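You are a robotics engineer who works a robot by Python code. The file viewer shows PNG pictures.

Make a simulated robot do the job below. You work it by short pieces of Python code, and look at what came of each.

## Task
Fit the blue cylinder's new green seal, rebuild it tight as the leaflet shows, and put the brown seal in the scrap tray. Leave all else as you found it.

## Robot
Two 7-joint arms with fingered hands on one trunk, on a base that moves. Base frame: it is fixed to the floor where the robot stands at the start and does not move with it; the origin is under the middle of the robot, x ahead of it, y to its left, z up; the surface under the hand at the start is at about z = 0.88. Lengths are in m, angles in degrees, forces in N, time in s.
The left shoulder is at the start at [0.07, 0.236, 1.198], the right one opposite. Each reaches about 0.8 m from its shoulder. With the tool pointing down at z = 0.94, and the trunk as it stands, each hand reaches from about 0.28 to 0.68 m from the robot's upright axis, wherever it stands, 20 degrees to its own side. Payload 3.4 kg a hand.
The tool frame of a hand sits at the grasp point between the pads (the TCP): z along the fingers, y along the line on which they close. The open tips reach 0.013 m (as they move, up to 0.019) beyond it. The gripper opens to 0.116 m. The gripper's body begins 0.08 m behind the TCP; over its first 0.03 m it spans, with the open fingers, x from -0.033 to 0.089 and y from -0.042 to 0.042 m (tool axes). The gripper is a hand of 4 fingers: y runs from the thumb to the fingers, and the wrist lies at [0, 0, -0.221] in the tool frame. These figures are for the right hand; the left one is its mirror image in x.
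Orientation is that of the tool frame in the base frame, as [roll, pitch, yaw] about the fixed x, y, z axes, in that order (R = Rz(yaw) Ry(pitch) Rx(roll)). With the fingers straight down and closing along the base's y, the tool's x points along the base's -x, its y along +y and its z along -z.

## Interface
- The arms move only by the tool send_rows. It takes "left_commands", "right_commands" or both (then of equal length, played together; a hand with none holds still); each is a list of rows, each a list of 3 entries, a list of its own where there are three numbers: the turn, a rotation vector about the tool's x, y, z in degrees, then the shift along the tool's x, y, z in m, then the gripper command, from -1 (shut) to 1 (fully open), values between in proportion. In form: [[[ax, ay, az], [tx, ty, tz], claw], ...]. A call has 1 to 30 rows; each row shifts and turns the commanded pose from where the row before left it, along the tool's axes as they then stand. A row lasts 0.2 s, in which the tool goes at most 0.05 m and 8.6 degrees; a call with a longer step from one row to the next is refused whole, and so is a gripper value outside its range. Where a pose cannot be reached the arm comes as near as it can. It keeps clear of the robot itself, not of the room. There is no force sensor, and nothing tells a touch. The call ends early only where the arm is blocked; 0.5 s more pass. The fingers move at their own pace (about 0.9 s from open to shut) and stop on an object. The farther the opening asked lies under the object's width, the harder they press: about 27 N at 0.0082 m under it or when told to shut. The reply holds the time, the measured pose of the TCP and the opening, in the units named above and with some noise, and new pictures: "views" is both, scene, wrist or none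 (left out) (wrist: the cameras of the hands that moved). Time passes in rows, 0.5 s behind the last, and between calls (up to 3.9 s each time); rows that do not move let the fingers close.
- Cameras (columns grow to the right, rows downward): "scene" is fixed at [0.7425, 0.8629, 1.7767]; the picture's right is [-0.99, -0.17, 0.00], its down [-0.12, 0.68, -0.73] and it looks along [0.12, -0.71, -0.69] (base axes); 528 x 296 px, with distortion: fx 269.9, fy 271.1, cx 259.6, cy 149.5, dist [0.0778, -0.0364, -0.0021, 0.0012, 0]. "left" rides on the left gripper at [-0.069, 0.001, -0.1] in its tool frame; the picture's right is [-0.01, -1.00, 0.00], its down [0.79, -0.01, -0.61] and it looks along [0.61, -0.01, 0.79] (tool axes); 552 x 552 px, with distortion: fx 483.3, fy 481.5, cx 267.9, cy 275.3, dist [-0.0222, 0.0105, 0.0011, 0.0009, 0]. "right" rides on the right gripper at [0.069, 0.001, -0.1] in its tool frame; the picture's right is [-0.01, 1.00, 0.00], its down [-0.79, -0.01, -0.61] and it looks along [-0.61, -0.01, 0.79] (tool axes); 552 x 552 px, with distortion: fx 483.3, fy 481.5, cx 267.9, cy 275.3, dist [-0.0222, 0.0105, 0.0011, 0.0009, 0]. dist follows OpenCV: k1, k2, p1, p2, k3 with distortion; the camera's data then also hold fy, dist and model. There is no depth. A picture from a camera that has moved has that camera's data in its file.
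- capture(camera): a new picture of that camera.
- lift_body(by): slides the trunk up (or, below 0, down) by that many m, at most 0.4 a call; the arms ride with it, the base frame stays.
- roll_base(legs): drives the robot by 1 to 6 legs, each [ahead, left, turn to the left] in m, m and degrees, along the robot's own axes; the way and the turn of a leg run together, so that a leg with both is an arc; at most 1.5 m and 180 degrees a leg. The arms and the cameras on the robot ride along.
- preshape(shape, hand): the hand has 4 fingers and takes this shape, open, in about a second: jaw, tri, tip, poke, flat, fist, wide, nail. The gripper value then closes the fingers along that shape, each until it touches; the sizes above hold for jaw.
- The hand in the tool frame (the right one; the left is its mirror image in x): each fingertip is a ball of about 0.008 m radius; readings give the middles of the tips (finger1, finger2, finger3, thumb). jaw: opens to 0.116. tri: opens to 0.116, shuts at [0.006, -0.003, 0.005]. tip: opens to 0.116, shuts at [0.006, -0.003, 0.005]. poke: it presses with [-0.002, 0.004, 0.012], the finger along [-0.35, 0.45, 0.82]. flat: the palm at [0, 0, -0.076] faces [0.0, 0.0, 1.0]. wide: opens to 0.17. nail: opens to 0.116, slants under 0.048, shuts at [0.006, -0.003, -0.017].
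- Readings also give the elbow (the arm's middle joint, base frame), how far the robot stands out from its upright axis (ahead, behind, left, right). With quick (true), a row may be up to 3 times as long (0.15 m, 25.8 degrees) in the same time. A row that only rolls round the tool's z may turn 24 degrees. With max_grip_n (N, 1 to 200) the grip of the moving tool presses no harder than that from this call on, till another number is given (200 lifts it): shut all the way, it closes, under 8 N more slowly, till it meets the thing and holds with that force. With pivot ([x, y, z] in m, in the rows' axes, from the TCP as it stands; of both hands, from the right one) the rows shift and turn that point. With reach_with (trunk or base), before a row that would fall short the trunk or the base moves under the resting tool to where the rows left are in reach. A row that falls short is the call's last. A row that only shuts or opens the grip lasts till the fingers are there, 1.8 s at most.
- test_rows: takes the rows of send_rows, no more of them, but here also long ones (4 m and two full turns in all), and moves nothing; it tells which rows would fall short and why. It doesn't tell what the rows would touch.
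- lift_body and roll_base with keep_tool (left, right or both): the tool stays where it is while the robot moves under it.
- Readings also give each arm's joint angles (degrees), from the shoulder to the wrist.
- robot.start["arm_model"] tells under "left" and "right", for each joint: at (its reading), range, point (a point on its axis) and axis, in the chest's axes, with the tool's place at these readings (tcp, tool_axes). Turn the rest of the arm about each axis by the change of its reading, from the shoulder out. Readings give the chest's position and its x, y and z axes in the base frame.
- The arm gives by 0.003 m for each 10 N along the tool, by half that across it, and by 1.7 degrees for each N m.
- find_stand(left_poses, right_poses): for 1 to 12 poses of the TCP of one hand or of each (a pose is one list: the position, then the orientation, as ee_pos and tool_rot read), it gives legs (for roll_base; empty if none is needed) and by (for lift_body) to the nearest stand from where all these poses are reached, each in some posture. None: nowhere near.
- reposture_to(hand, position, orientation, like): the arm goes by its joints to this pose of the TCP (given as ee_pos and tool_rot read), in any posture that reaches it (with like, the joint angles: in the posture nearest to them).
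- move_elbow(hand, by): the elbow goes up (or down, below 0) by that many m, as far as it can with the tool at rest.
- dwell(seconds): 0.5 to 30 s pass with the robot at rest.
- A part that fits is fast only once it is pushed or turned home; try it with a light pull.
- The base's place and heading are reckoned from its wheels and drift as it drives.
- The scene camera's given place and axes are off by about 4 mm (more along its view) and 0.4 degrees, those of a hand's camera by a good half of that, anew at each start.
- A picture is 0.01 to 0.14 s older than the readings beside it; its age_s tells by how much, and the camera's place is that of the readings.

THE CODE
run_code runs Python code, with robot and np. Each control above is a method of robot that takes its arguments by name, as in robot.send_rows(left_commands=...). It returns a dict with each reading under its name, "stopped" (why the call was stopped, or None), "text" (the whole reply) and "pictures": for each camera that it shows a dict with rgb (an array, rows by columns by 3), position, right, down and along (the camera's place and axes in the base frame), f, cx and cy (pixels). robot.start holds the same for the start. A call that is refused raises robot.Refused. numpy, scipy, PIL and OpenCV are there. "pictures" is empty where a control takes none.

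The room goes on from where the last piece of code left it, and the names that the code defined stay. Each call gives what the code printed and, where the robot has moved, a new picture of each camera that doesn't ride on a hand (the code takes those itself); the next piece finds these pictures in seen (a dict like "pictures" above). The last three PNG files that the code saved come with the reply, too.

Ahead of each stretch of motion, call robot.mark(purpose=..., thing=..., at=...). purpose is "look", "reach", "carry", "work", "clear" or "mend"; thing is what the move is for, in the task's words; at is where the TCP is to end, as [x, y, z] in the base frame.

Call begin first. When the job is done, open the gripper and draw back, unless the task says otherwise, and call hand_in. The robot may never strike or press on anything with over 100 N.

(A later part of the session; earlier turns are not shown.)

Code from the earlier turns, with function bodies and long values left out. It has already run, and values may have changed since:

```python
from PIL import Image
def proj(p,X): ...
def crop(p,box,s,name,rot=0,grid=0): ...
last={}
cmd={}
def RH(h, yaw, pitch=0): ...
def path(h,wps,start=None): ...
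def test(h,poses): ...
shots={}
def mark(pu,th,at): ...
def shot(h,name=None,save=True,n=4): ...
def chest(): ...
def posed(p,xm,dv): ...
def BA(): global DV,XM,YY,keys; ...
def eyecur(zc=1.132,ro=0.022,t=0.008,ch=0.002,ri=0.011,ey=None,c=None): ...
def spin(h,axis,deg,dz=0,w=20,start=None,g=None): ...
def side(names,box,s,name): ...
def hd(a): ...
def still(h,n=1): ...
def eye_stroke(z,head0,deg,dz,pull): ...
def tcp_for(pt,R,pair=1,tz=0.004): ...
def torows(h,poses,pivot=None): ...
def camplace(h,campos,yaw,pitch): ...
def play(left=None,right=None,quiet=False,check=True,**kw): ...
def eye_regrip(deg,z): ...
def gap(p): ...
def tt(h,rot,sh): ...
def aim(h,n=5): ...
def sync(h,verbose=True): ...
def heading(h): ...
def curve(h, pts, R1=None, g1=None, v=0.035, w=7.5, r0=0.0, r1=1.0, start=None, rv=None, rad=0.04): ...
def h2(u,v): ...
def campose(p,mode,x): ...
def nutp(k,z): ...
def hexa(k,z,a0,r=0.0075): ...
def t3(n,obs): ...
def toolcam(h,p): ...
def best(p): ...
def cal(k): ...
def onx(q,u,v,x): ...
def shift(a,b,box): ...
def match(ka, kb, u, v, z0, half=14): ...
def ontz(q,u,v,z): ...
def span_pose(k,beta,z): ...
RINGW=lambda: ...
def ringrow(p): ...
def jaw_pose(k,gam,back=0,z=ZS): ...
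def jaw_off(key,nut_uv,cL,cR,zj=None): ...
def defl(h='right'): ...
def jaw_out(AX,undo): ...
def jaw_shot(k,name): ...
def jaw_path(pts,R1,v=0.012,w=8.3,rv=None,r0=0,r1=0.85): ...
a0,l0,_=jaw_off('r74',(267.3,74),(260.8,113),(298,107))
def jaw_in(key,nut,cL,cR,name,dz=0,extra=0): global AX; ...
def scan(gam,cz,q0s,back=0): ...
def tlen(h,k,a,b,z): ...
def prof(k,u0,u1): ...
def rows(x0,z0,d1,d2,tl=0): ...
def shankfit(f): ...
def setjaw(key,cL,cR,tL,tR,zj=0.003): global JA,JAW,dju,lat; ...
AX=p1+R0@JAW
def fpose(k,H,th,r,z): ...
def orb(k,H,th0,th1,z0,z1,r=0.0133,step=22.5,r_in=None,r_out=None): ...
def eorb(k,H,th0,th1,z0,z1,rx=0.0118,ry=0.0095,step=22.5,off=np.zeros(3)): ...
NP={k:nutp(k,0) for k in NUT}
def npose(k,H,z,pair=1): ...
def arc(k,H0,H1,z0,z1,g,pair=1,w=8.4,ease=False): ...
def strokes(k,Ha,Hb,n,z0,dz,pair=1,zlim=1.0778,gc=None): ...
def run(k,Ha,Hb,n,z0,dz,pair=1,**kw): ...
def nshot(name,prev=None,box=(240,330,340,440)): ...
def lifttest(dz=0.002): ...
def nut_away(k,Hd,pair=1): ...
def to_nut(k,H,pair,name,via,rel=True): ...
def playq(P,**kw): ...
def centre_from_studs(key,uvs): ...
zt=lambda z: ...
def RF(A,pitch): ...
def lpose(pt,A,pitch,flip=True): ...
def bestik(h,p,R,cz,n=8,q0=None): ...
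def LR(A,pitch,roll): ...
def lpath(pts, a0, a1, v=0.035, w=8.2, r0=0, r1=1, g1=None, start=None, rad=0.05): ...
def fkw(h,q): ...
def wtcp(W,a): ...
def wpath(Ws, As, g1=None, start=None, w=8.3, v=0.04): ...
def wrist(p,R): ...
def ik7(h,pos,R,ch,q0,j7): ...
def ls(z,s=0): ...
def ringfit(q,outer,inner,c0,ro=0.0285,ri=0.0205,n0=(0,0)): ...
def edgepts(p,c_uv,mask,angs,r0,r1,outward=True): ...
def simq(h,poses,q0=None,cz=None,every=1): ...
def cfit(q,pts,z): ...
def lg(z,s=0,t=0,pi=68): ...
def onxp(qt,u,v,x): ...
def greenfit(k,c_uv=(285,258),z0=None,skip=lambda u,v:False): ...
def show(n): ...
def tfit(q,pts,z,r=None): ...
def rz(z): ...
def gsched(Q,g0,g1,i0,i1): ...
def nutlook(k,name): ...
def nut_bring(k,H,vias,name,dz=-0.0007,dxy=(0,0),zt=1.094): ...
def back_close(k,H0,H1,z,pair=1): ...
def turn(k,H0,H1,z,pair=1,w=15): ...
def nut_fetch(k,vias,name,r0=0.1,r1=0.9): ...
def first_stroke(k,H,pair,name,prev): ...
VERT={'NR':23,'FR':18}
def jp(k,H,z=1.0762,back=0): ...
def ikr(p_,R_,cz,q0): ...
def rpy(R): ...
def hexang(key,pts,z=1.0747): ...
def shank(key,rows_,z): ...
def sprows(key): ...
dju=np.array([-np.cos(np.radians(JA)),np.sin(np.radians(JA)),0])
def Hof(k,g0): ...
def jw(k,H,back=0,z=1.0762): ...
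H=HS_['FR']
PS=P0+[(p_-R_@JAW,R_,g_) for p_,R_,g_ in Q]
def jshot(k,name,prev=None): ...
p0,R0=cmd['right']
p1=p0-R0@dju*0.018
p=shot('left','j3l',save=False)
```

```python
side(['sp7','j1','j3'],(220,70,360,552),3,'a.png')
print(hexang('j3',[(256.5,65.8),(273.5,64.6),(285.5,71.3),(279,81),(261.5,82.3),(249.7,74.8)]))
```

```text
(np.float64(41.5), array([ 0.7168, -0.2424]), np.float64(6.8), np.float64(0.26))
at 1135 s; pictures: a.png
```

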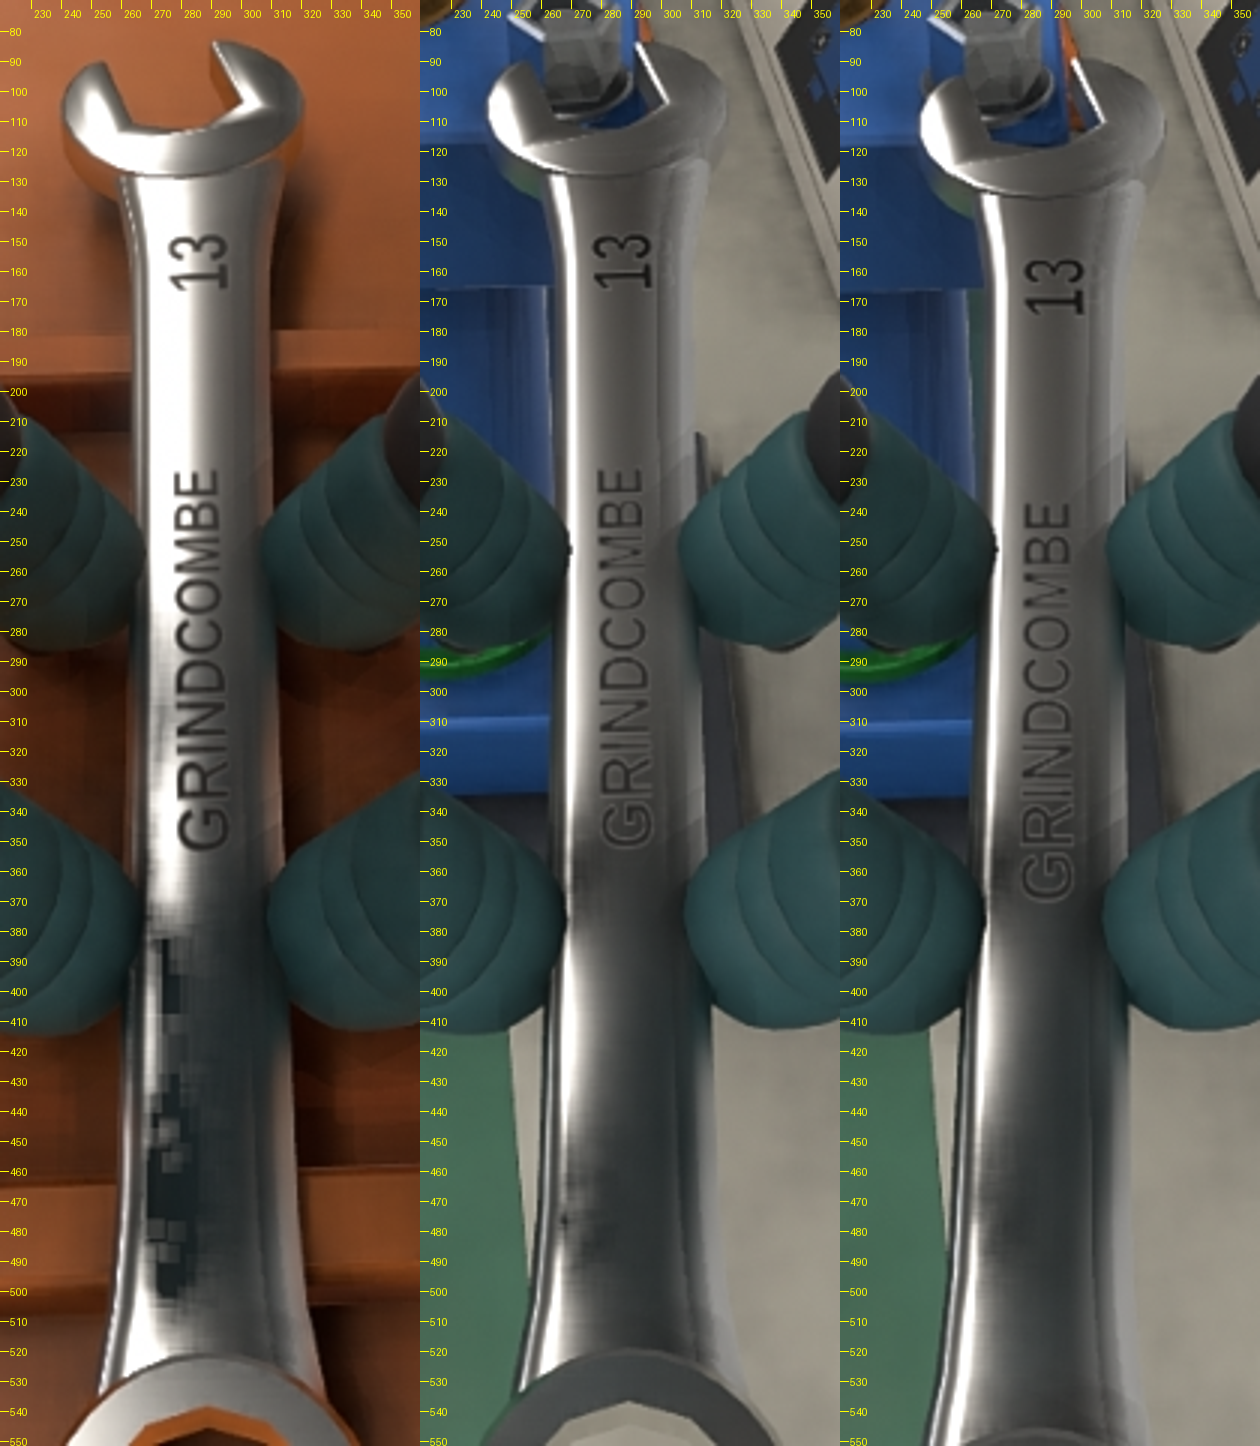

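```python
p=shot('right','k0'); p['aim']=cmd['right']
q=shot('left','kl0'); q['aim']=cmd['left']
s=shot('scene','ks0')
print(last['text'])
```

```text
time_s: 1135.3
left_ee_pos: [0.8398, 0.1488, 1.0468]
left_tool_rot: [-180.0, -38.1, -111.1]
left_grip_width: 0.0837
left_shape: tri
left_fingertips: [[-0.0187, 0.0499, 0.0045], [0.0188, 0.0506, 0.0039], [0.0186, -0.05, 0.004], [-0.0194, -0.0501, 0.0042]]
left_joint angles: [116.4, 44.1, -123.8, 65.6, -29.2, 76.8, 8.4]
left_elbow: [0.6241, 0.4369, 1.2369]
right_ee_pos: [0.6732, -0.3384, 1.0754]
right_tool_rot: [-180.0, 0.1, -118.3]
right_grip_width: 0.0095
right_shape: tri
right_fingertips: [[0.0191, 0.0115, 0.0044], [-0.0191, 0.0123, 0.0033], [-0.0201, -0.0142, 0.004], [0.0184, -0.0121, 0.0044]]
right_joint angles: [111.1, 35.0, -101.9, 55.1, 103.9, -100.0, -153.1]
right_elbow: [0.3706, -0.3026, 1.2378]
right joints allow a turn about the tool's z of: [330.0, -20.0]
trunk travel left (down, up): [-0.664, 0.276]
robot x, y, heading: [0.2262, 0.1476, -20.5]
stands out: [0.647, 0.263, 0.482, 0.435]
chest position: [0.2302, 0.1462, 1.1564]
chest axes: [[0.9342, -0.3568, -0.0036], [0.3568, 0.9342, 0.0002], [0.0033, -0.0014, 1.0]]
at 1135 s; pictures: k0.png, kl0.png, ks0.png
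```

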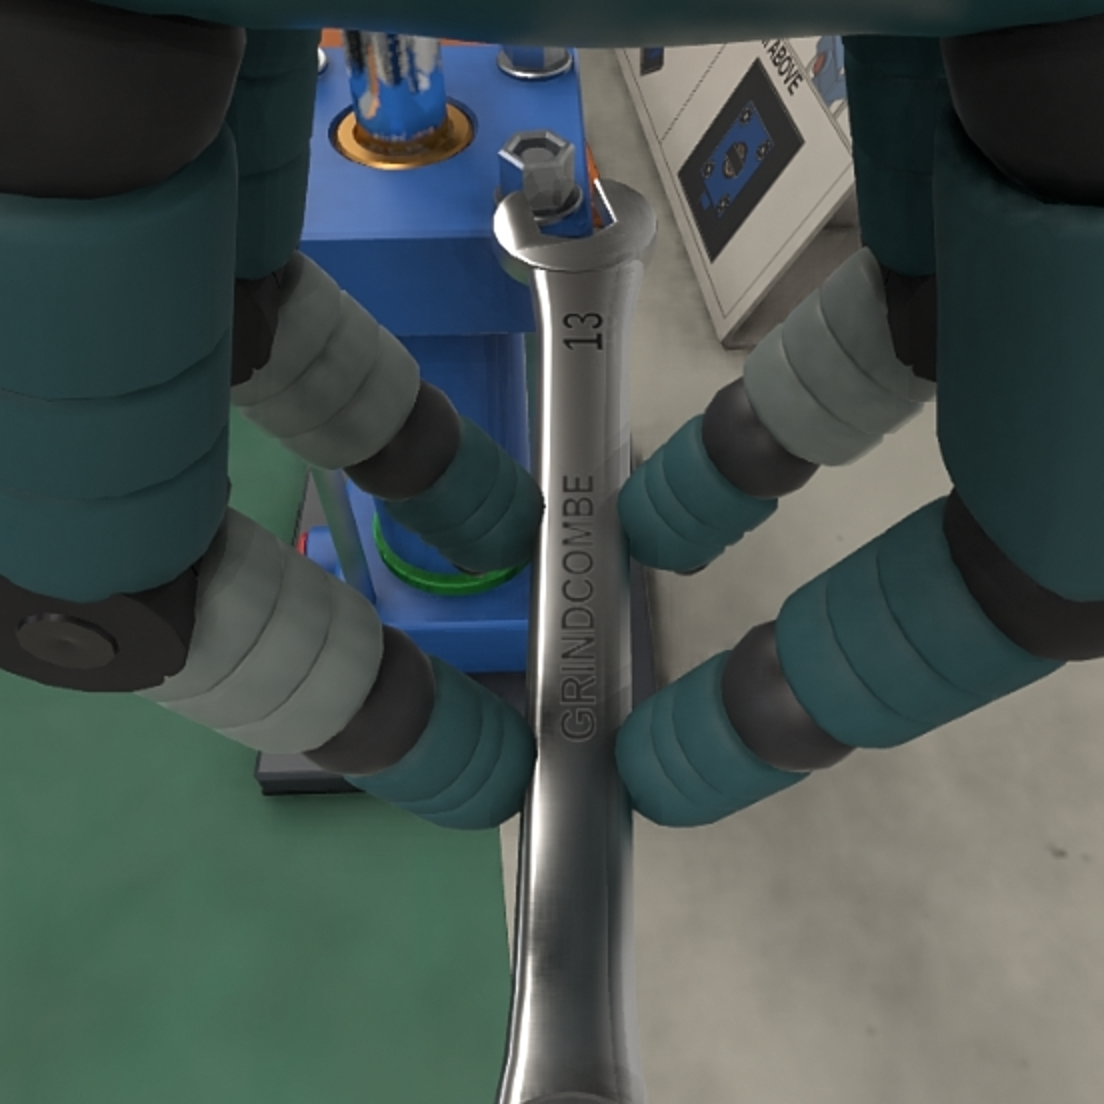

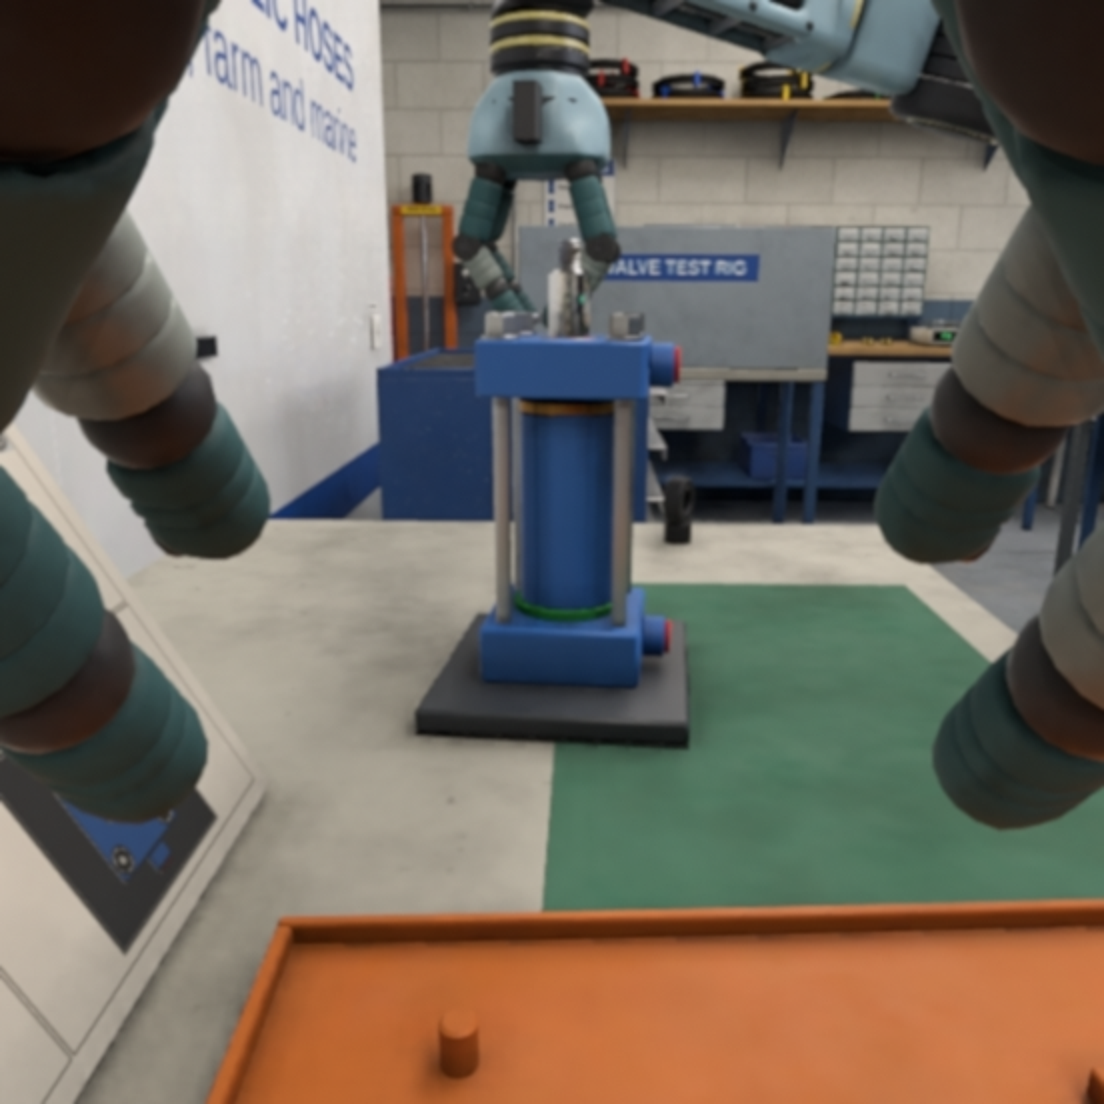

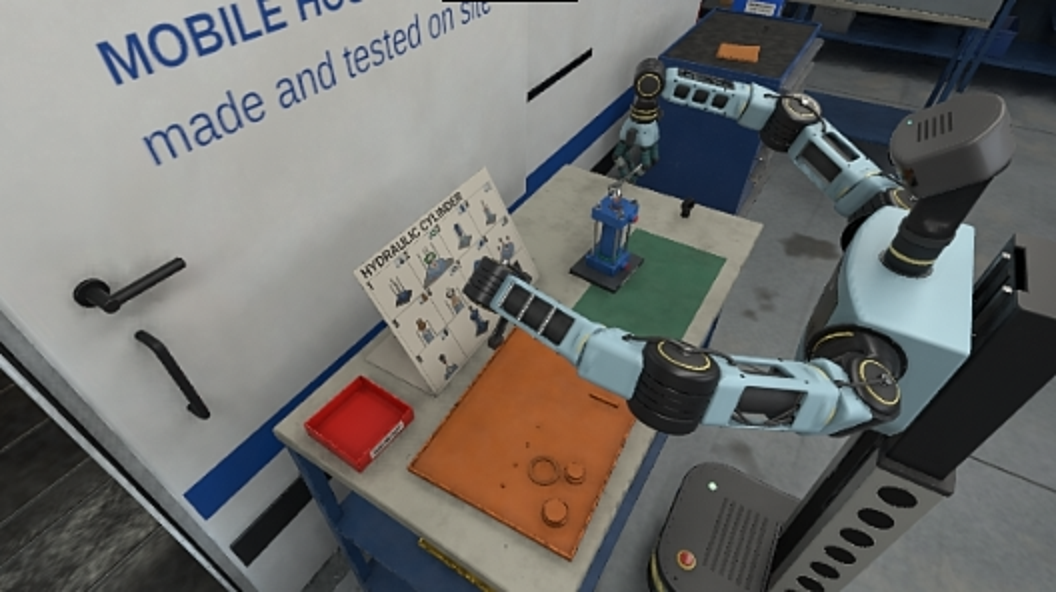

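```python
crop(shots['k0'],(236,55,336,145),11,'k0c.png',grid=10)
print([k for k in shots][-30:])
```

```text
['o9', 'q1', 'q2', 'q2l', 'q3', 'q4', 'q5', 'q6', 'q7', 'q8', 'q9', 'q10', 'q11', 'q12', 'top1', 'top1l', 'sp1', 'sp2', 'sp3', 'sp4', 'sp5', 'sp6', 'sp7', 'j1', 'j2', 'j3', 'j3l', 'k0', 'kl0', 'ks0']
at 1135 s; pictures: k0c.png
```

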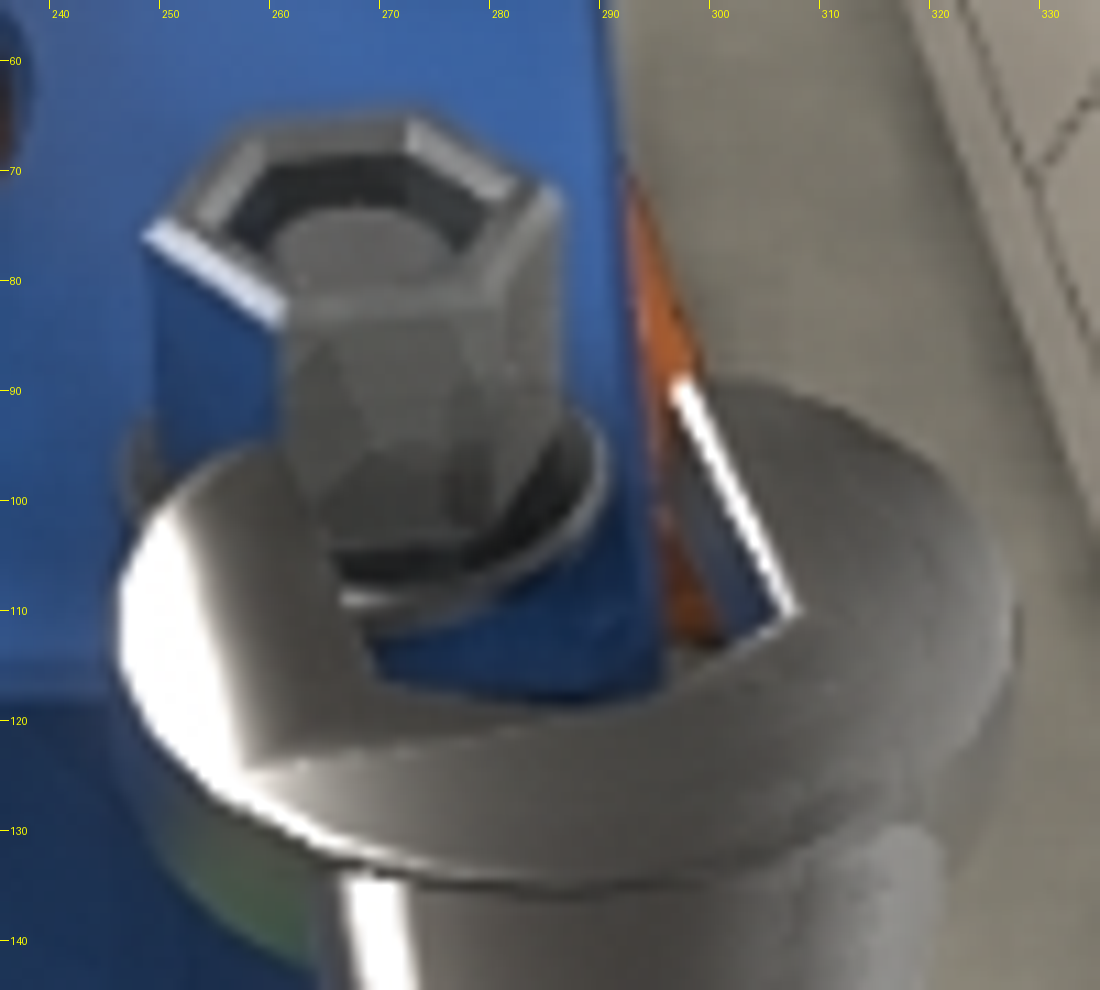

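```python
j,a1,a2=setjaw('k0',(269.5,116),(307.7,110),(260.3,94.7),(297,88.7))
print(hexang('k0',[(249,75.6),(256.5,66),(274,64.5),(286,72.2),(279.5,81.8),(261,83.3)]))
for k in ['j1','j2','j3']:
    print(k,shots[k]['aim'][0].round(4))
q=toolcam('right',shots['k0'])
# shank edges
for uv in [(271.5,250),(315.5,250),(267.5,370),(315.5,370),(272,160),(314,160)]:
    print(uv,ontz(q,*uv,0.003).round(4))
```

```text
jaw angle 14.6 14.4 width 0.0141 centre [-0.0874 -0.0004  0.003 ]
(np.float64(41.0), array([ 0.7166, -0.2428]), np.float64(7.1), np.float64(0.13))
j1 [ 0.6725 -0.3391  1.0762]
j2 [ 0.6759 -0.3222  1.0754]
j3 [ 0.6717 -0.3399  1.0754]
(271.5, 250) [-0.0201  0.0044  0.003 ]
(315.5, 250) [-0.02   -0.0078  0.003 ]
(267.5, 370) [0.0162 0.0051 0.003 ]
(315.5, 370) [ 0.0163 -0.0061  0.003 ]
(272, 160) [-0.0582  0.0044  0.003 ]
(314, 160) [-0.0581 -0.0092  0.003 ]
at 1135 s; pictures: none, as the robot has not moved
```

```python
JA=14.5; dju=np.array([-np.cos(np.radians(JA)),np.sin(np.radians(JA)),0]); lat=np.array([dju[1],-dju[0],0])
JAW=(j+0.00375*dju)*[1,1,0]; VERT['FR']=41.2
H=Hof('FR',281); print(JAW,H)
print('jaw now',(cmd['right'][0]+cmd['right'][1]@JAW).round(4),'target',jw('FR',H,0.020,1.0754).round(4))
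P=jaw_path([jw('FR',H,0.020,1.0754)],RH('right',H),w=6,r1=1.0)
test('right',P)
P2=P+[(*jp('FR',H,1.0754),-1)]
P2+=spin('right',NP['FR'],-65,w=8,start=P2[-1])
test('right',P2)
simq('right',P2)
```

```text
[-0.08739218 -0.00045843  0.        ] 86.69999999999999
jaw now [ 0.7134 -0.2631  1.0754] target [ 0.7215 -0.2606  1.0754]
right hand would fall short: row 4, 5, 6 (row 4: joint 7 at its end (1 is at the shoulder); short by 0.004 m and 2.0 degrees; the last pose is in reach with the trunk moved by 0.05 m; with reach_with the robot looks for a place from which the rows are in reach)
right fingertips at the last pose, as now bent (base frame): [[0.703, -0.366, 1.071], [0.705, -0.328, 1.072], [0.731, -0.33, 1.072], [0.727, -0.366, 1.072]]
right hand would fall short: row 4, 5, 6 (row 4: joint 7 at its end (1 is at the shoulder); short by 0.004 m and 2.0 degrees; another posture of the arm reaches the last pose; with reach_with the robot looks for a place from which the rows are in reach)
right fingertips at the last pose, as now bent (base frame): [[0.614, -0.268, 1.071], [0.65, -0.254, 1.072], [0.659, -0.278, 1.072], [0.624, -0.29, 1.072]]
0 [ 0.674 -0.341  1.075] [110, 34, -102, 52, 104, -100, -156] elbow uw [ 0.462 -0.138  1.236] e 0.0 0.0
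1 [ 0.68  -0.343  1.075] [108, 32, -97, 49, 100, -102, -161] elbow uw [ 0.468 -0.13   1.23 ] e 0.0 0.0
2 [ 0.689 -0.345  1.075] [104, 29, -90, 43, 93, -104, -168] elbow uw [ 0.477 -0.117  1.22 ] e 0.0 0.0
3 [ 0.698 -0.347  1.075] [103, 30, -86, 45, 90, -104, -170] elbow uw [ 0.476 -0.12   1.215] e 6.1 2.2
4 [ 0.707 -0.348  1.075] [103, 31, -87, 50, 90, -102, -170] elbow uw [ 0.473 -0.127  1.215] e 13.9 5.3
5 [ 0.713 -0.348  1.075] [103, 32, -87, 53, 90, -100, -170] elbow uw [ 0.472 -0.131  1.215] e 19.1 7.6
6 [ 0.716 -0.348  1.075] [103, 32, -88, 54, 90, -99, -170] elbow uw [ 0.471 -0.132  1.215] e 21.3 8.6
7 [ 0.712 -0.328  1.075] [103, 31, -86, 54, 90, -101, -170] elbow uw [ 0.474 -0.127  1.214] e 15.9 6.3
8 [ 0.707 -0.328  1.075] [102, 30, -85, 51, 90, -103, -170] elbow uw [ 0.476 -0.122  1.214] e 10.5 4.0
9 [ 0.696 -0.326  1.075] [103, 27, -87, 44, 92, -105, -169] elbow uw [ 0.48  -0.111  1.218] e 0.0 0.0
10 [ 0.685 -0.322  1.075] [103, 31, -87, 51, 93, -105, -159] elbow uw [ 0.473 -0.127  1.216] e 0.0 0.0
11 [ 0.675 -0.318  1.075] [103, 34, -87, 57, 94, -105, -149] elbow uw [ 0.467 -0.141  1.215] e 0.0 0.0
12 [ 0.666 -0.312  1.075] [104, 37, -87, 62, 95, -105, -139] elbow uw [ 0.461 -0.151  1.215] e 0.0 0.0
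13 [ 0.658 -0.305  1.075] [104, 39, -87, 67, 95, -105, -129] elbow uw [ 0.455 -0.16   1.214] e 0.0 0.0
14 [ 0.65  -0.297  1.075] [104, 41, -86, 71, 96, -105, -119] elbow uw [ 0.451 -0.167  1.213] e 0.0 0.0
15 [ 0.644 -0.288  1.075] [104, 42, -86, 74, 97, -105, -110] elbow uw [ 0.448 -0.172  1.213] e 0.0 0.0
16 [ 0.638 -0.278  1.075] [104, 43, -86, 77, 98, -105, -100] elbow uw [ 0.445 -0.175  1.213] e 0.0 0.0
17 [ 0.636 -0.273  1.075] [104, 43, -86, 79, 98, -105, -95] elbow uw [ 0.444 -0.176  1.213] e 0.0 0.0
at 1135 s; pictures: scene
```

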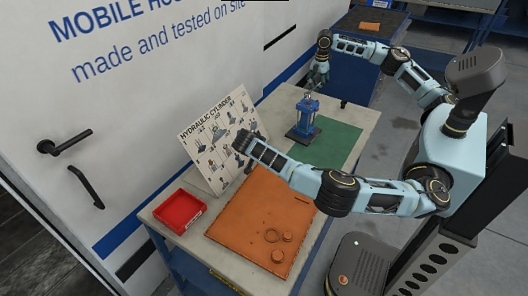

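```python
q0=last['right_joint angles']
for cz in [1.18,1.21,1.24,1.27]:
    print('cz',cz)
    for k,Hs in [('FR',[86.7,50,20]),('NL',[30,4,-45]),('NR',[68,8,-50]),('FL',[-50,-75,-110])]:
        q=q0
        for H_ in Hs:
            for back in ([0.02,0] if H_==Hs[0] else [0]):
                r_=ikr(*jp(k,H_,1.0754,back),cz,q); q=r_[0]
                print('  ',k,H_,back,r_)
```

```text
cz 1.18
   FR 86.7 0.02 ([101, 33, -89, 55, 90, -97, -170], np.float64(19.4), np.float64(8.0))
   FR 86.7 0 ([101, 32, -87, 55, 90, -99, -170], np.float64(14.0), np.float64(5.7))
   FR 50 0 ([102, 40, -89, 67, 96, -102, -132], np.float64(0.0), np.float64(0.0))
   FR 20 0 ([104, 44, -90, 82, 99, -101, -93], np.float64(0.0), np.float64(0.0))
   NL 30 0.02 ([116, 47, -103, 96, 108, -94, -93], np.float64(0.0), np.float64(0.0))
   NL 30 0 ([115, 43, -103, 94, 108, -94, -92], np.float64(0.0), np.float64(0.0))
   NL 4 0 ([118, 41, -104, 99, 111, -91, -60], np.float64(0.0), np.float64(0.0))
   NL -45 0 ([124, 27, -112, 94, 120, -84, -7], np.float64(0.0), np.float64(0.0))
   NR 68 0.02 ([112, 46, -103, 77, 104, -97, -150], np.float64(0.0), np.float64(0.0))
   NR 68 0 ([112, 45, -103, 79, 105, -96, -146], np.float64(0.0), np.float64(0.0))
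   NR 8 0 ([124, 51, -112, 102, 112, -91, -72], np.float64(0.0), np.float64(0.0))
   NR -50 0 ([130, 35, -119, 99, 121, -82, -7], np.float64(0.0), np.float64(0.0))
   FL -50 0.02 ([113, 23, -102, 81, 112, -91, -5], np.float64(0.0), np.float64(0.0))
   FL -50 0 ([112, 21, -102, 75, 111, -92, -9], np.float64(0.0), np.float64(0.0))
   FL -75 0 ([113, 12, -106, 61, 115, -91, 11], np.float64(0.0), np.float64(0.0))
   FL -110 0 ([106, -8, -108, 23, 115, -97, 29], np.float64(0.0), np.float64(0.0))
cz 1.21
   FR 86.7 0.02 ([99, 33, -90, 56, 90, -94, -170], np.float64(17.4), np.float64(7.5))
   FR 86.7 0 ([98, 32, -88, 56, 90, -96, -170], np.float64(12.2), np.float64(5.2))
   FR 50 0 ([99, 41, -89, 70, 95, -99, -131], np.float64(0.0), np.float64(0.0))
   FR 20 0 ([100, 46, -90, 84, 97, -98, -92], np.float64(0.0), np.float64(0.0))
   NL 30 0.02 ([113, 48, -105, 98, 106, -91, -92], np.float64(0.0), np.float64(0.0))
   NL 30 0 ([113, 44, -104, 96, 106, -90, -91], np.float64(0.0), np.float64(0.0))
   NL 4 0 ([115, 42, -106, 101, 108, -88, -59], np.float64(0.0), np.float64(0.0))
   NL -45 0 ([120, 28, -112, 96, 116, -81, -5], np.float64(0.0), np.float64(0.0))
   NR 68 0.02 ([109, 48, -103, 79, 102, -94, -149], np.float64(0.0), np.float64(0.0))
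   NR 68 0 ([109, 47, -102, 81, 103, -93, -145], np.float64(0.0), np.float64(0.0))
   NR 8 0 ([120, 52, -111, 104, 108, -89, -71], np.float64(0.0), np.float64(0.0))
   NR -50 0 ([125, 36, -117, 101, 116, -81, -5], np.float64(0.0), np.float64(0.0))
   FL -50 0.02 ([110, 24, -103, 83, 109, -88, -4], np.float64(0.0), np.float64(0.0))
   FL -50 0 ([109, 22, -103, 77, 109, -89, -8], np.float64(0.0), np.float64(0.0))
   FL -75 0 ([109, 13, -105, 64, 112, -89, 13], np.float64(0.0), np.float64(0.0))
   FL -110 0 ([104, -4, -107, 31, 113, -93, 33], np.float64(0.0), np.float64(0.0))
cz 1.24
   FR 86.7 0.02 ([97, 34, -92, 57, 90, -91, -170], np.float64(16.0), np.float64(7.0))
   FR 86.7 0 ([96, 33, -90, 57, 90, -93, -170], np.float64(11.0), np.float64(4.8))
   FR 50 0 ([96, 42, -90, 72, 93, -96, -131], np.float64(0.0), np.float64(0.0))
   FR 20 0 ([97, 46, -90, 85, 94, -95, -92], np.float64(0.0), np.float64(0.0))
   NL 30 0.02 ([109, 49, -105, 100, 103, -88, -92], np.float64(0.0), np.float64(0.0))
   NL 30 0 ([109, 45, -104, 97, 103, -88, -91], np.float64(0.0), np.float64(0.0))
   NL 4 0 ([111, 43, -105, 103, 105, -86, -58], np.float64(0.0), np.float64(0.0))
   NL -45 0 ([115, 29, -111, 97, 111, -80, -3], np.float64(0.0), np.float64(0.0))
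   NR 68 0.02 ([106, 49, -104, 81, 101, -90, -148], np.float64(0.0), np.float64(0.0))
   NR 68 0 ([106, 47, -104, 83, 101, -90, -145], np.float64(0.0), np.float64(0.0))
   NR 8 0 ([117, 53, -112, 105, 105, -85, -70], np.float64(0.0), np.float64(0.0))
   NR -50 0 ([121, 37, -117, 102, 113, -78, -4], np.float64(0.0), np.float64(0.0))
   FL -50 0.02 ([109, 24, -105, 85, 108, -85, -4], np.float64(0.0), np.float64(0.0))
   FL -50 0 ([108, 23, -105, 79, 108, -85, -8], np.float64(0.0), np.float64(0.0))
   FL -75 0 ([108, 13, -110, 66, 113, -84, 13], np.float64(0.0), np.float64(0.0))
   FL -110 0 ([103, -3, -112, 35, 116, -89, 34], np.float64(0.0), np.float64(0.0))
cz 1.27
   FR 86.7 0.02 ([94, 34, -94, 57, 90, -88, -170], np.float64(15.0), np.float64(6.8))
   FR 86.7 0 ([93, 33, -92, 58, 90, -90, -170], np.float64(10.1), np.float64(4.5))
   FR 50 0 ([94, 42, -92, 73, 93, -92, -131], np.float64(0.0), np.float64(0.0))
   FR 20 0 ([96, 47, -94, 86, 94, -91, -92], np.float64(0.0), np.float64(0.0))
   NL 30 0.02 ([101, 50, -100, 101, 97, -88, -91], np.float64(0.0), np.float64(0.0))
   NL 30 0 ([101, 46, -99, 98, 97, -88, -90], np.float64(0.0), np.float64(0.0))
   NL 4 0 ([102, 44, -100, 103, 98, -87, -56], np.float64(0.0), np.float64(0.0))
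   NL -45 0 ([104, 31, -102, 98, 101, -83, -1], np.float64(0.0), np.float64(0.0))
   NR 68 0.02 ([103, 49, -104, 81, 99, -87, -148], np.float64(0.0), np.float64(0.0))
   NR 68 0 ([103, 48, -104, 84, 99, -87, -144], np.float64(0.0), np.float64(0.0))
   NR 8 0 ([111, 53, -111, 106, 101, -83, -69], np.float64(0.0), np.float64(0.0))
   NR -50 0 ([112, 39, -112, 103, 106, -79, -1], np.float64(0.0), np.float64(0.0))
   FL -50 0.02 ([108, 24, -110, 85, 108, -80, -4], np.float64(0.0), np.float64(0.0))
   FL -50 0 ([107, 22, -110, 80, 108, -80, -8], np.float64(0.0), np.float64(0.0))
   FL -75 0 ([106, 13, -111, 67, 111, -81, 13], np.float64(0.0), np.float64(0.0))
   FL -110 0 ([101, -2, -113, 37, 115, -85, 35], np.float64(0.0), np.float64(0.0))
at 1135 s; pictures: none, as the robot has not moved
```

```python
H=Hof('FR',221); print(H)
ZJ=1.0754
mark('reach','first nut, with the spanner',jp('FR',H,ZJ,0.018)[0])
P=jaw_path([jw('FR',44,0.020,ZJ),jw('FR',H,0.018,ZJ)],RH('right',H),w=7.5,r1=1.0)
play(right=P,max_grip_n=6); defl()
jshot('FR','k1','k0')
```

```text
26.69999999999999
right pos [ 0.6251 -0.2927  1.076 ] err mm [-0.7 -1.   0.6] deg [-0.   0.2 -0.1] w 0.0088 q [115.9, 45.7, -103.0, 80.2, 106.6, -98.8, -103.8] t 1137.8
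  tool-frame err mm [ 1.  -0.6 -0.6] deg [-0.1  0.2  0.1] tips y [11.5, 11.9, -13.7, -12.1] z [4.4, 5.4, 5.0, 4.4]
pred nut [[273.1  75.1]] H 26.7
at 1138 s; pictures: scene, a.png
```

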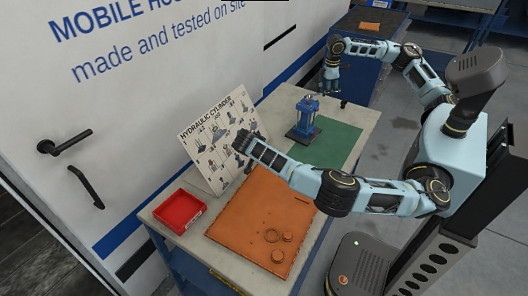

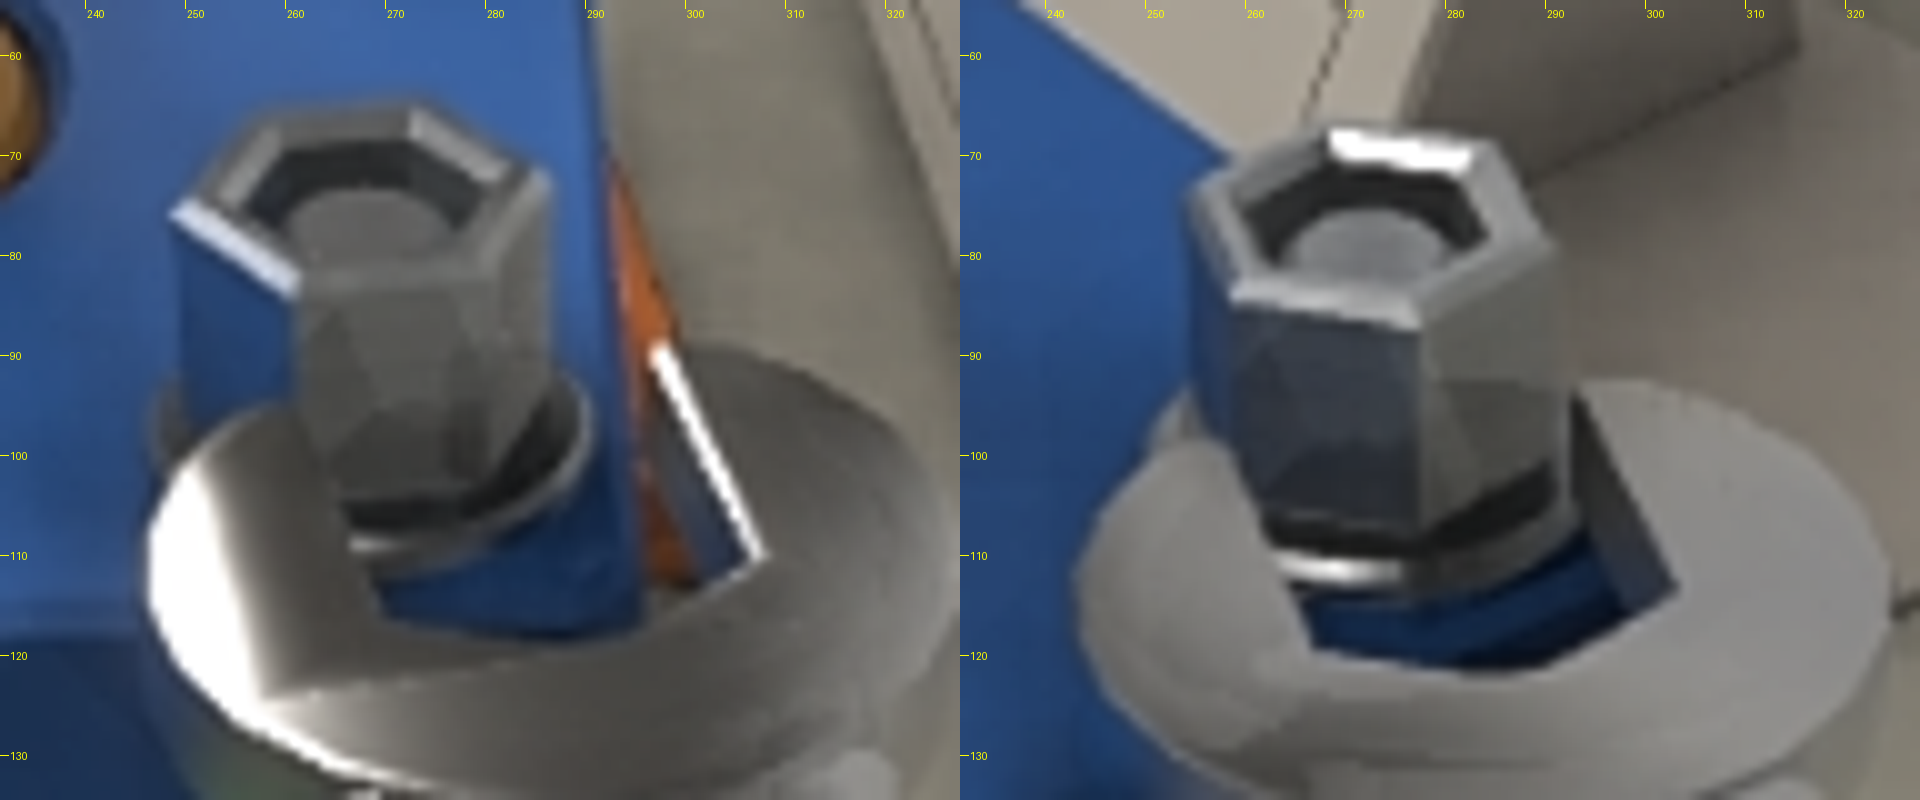

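```python
print(hexang('k1',[(254.5,73.7),(268,66.7),(285,68.7),(291,79.3),(277.3,86.7),(259,84.2)]))
for zj in (0.003,0.0045):
    setjaw('k1',(266.7,119.3),(303.5,113.2),(258,98.5),(293.3,93),zj); jaw_off('k1',(272.5,76.4),(266.7,119.3),(303.5,113.2),zj)
side(['k0','k1'],(200,50,400,552),3,'k1s.png')
```

```text
(np.float64(41.9), array([ 0.7167, -0.2412]), np.float64(7.2), np.float64(0.36))
jaw angle 14.8 15.1 width 0.0135 centre [-0.0855  0.0008  0.003 ]
nut-jaw along 19.3 left -1.24 jaw [-0.0855  0.0008  0.003 ]
jaw angle 14.8 15.1 width 0.0137 centre [-0.0876  0.0008  0.0045]
nut-jaw along 17.2 left -0.67 jaw [-0.0876  0.0008  0.0045]
at 1138 s; pictures: k1s.png
```

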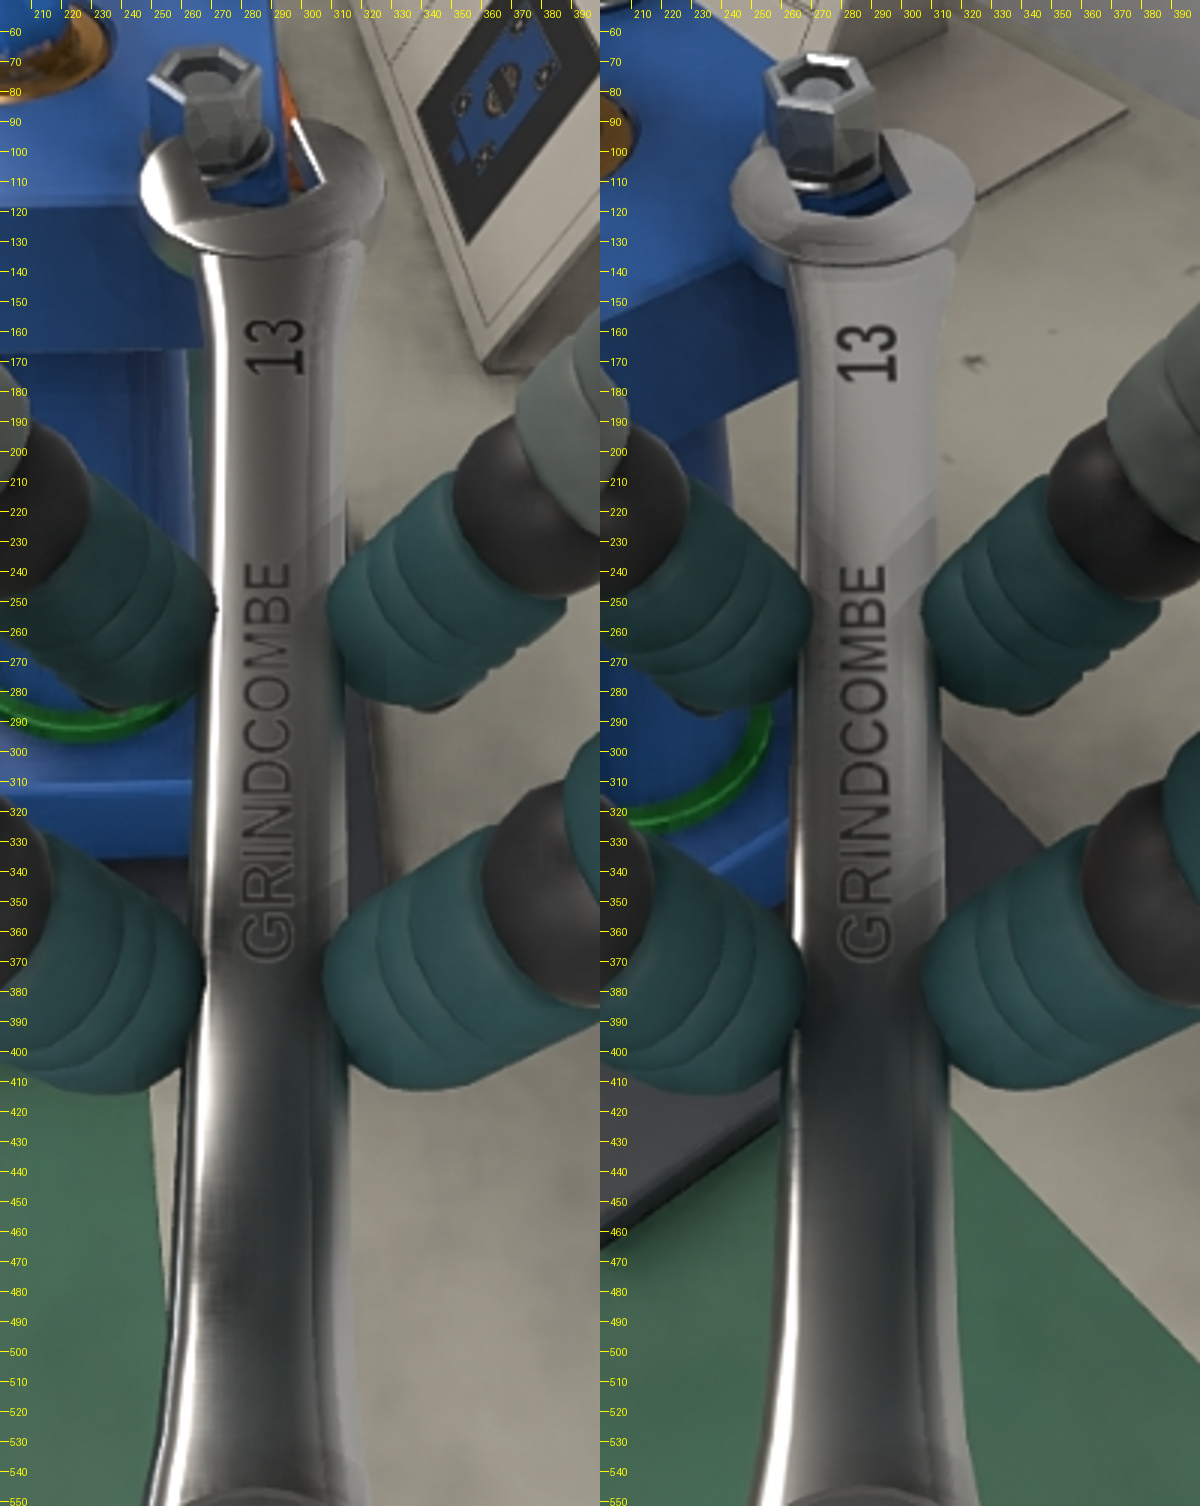

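```python
def jaw_in(key,nut,cL,cR,name,dz=0,extra=0,zj=0.003):
    global AX
    al,la,j=jaw_off(key,nut,cL,cR,zj); p0,R0=cmd['right']; p0=p0+[0,0,dz]
    la=la-l0-0.0003; al=al-a0+0.0145+extra
    P=path('right',[dict(p=p0+R0@(lat*la+dju*0.002),n=2),dict(p=p0+R0@(lat*la+dju*al),n=4,ease=False)])
    mark('reach','nut, with the spanner',P[-1][0])
    play(right=P,quiet=True); defl(); sync('right',False); p=shot('right',name,save=False); p['aim']=cmd['right']; side([key,name],(232,55,328,145),10,'a.png')
    AX=cmd['right'][0]+cmd['right'][1]@j
jaw_in('k1',(272.5,76.4),(266.7,119.3),(303.5,113.2),'k2',dz=0.001,zj=0.0043); print(AX)
```

```text
nut-jaw along 17.5 left -0.75 jaw [-0.0873  0.0008  0.0043]
  tool-frame err mm [ 0.8 -1.6 -0.1] deg [-0.1  0.2  0.1] tips y [11.5, 11.9, -13.7, -12.1] z [4.4, 5.4, 5.0, 4.4]
[ 0.71671493 -0.24061436  1.07665   ]
at 1139 s; pictures: scene, a.png
```

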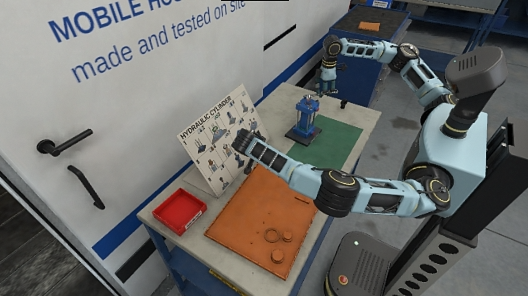

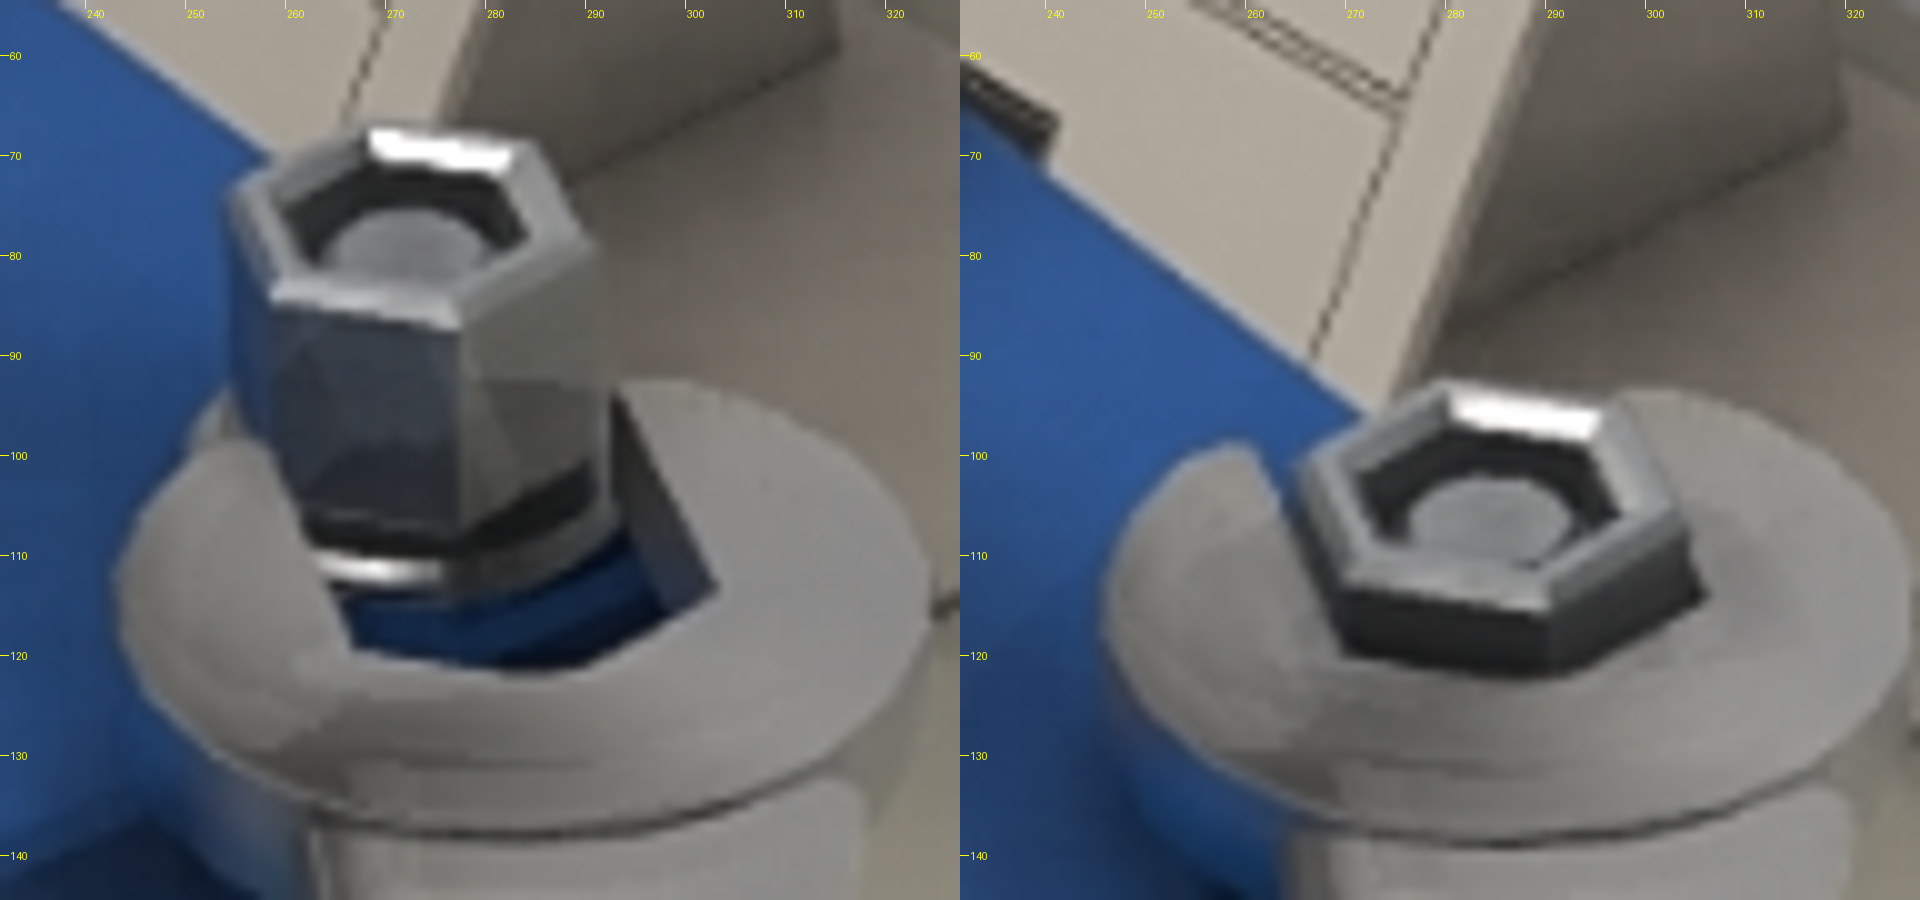

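```python
def clear(P,others):
    T=np.array(last['right_fingertips'])
    for p,R,g in P:
        W=p+T@R.T; s=[]
        for k in others:
            dt=np.linalg.norm((W-NP[k])[:,:2],axis=1).min()-0.008-0.0075
            # shank
            a=p+R@JAW; b=p+R@np.array([0.08,0,0]); t=np.clip((NP[k]-a)[:2]@(b-a)[:2]/((b-a)[:2]@(b-a)[:2]),0,1)
            ds=np.linalg.norm((a+t*(b-a)-NP[k])[:2])-0.007-0.0075
            s.append((k,round(dt*1000,1),round(ds*1000,1)))
        v=-R[:,0]; print(round(np.degrees(np.arctan2(v[1],v[0])),1),s)
p0,R0=cmd['right']; sh=R0@np.array([0,-0.0007,0]); AX=AX+sh; print(AX)
P=spin('right',AX,-32,w=4,start=(p0+sh,R0,-1)); clear(P,['NR'])
```

```text
[ 0.71702929 -0.24123981  1.07665   ]
24.7 [('NR', np.float64(30.2), np.float64(30.8))]
20.7 [('NR', np.float64(26.3), np.float64(28.1))]
16.7 [('NR', np.float64(22.2), np.float64(25.2))]
12.7 [('NR', np.float64(18.2), np.float64(22.2))]
8.7 [('NR', np.float64(14.3), np.float64(18.9))]
4.7 [('NR', np.float64(10.4), np.float64(15.6))]
0.7 [('NR', np.float64(6.6), np.float64(12.0))]
-3.3 [('NR', np.float64(3.1), np.float64(8.4))]
-5.3 [('NR', np.float64(1.4), np.float64(6.5))]
at 1139 s; pictures: none, as the robot has not moved
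```

```python
P=spin('right',AX,-29.5,w=6,start=(p0+sh,R0,-1))
mark('work','first nut: tighten with the spanner',P[-1][0])
play(right=P); defl()
def kshot(name,prev):
    p=shot('right',name,save=False); p['aim']=cmd['right']; side([prev,name],(232,65,328,145),10,'a.png'); print('H',round(heading('right'),1))
kshot('k3','k2')
```

```text
right pos [ 0.6305 -0.2397  1.0766] err mm [ 0.7 -2.  -0. ] deg [0.1 0.2 0. ] w 0.0088 q [117.7, 41.9, -104.0, 85.4, 109.8, -96.5, -66.0] t 1141.1
  tool-frame err mm [-0.8 -1.9  0. ] deg [-0.1  0.2 -0. ] tips y [11.5, 11.9, -13.7, -12.9] z [4.4, 5.4, 5.0, 4.5]
H -2.8
at 1141 s; pictures: scene, a.png
```

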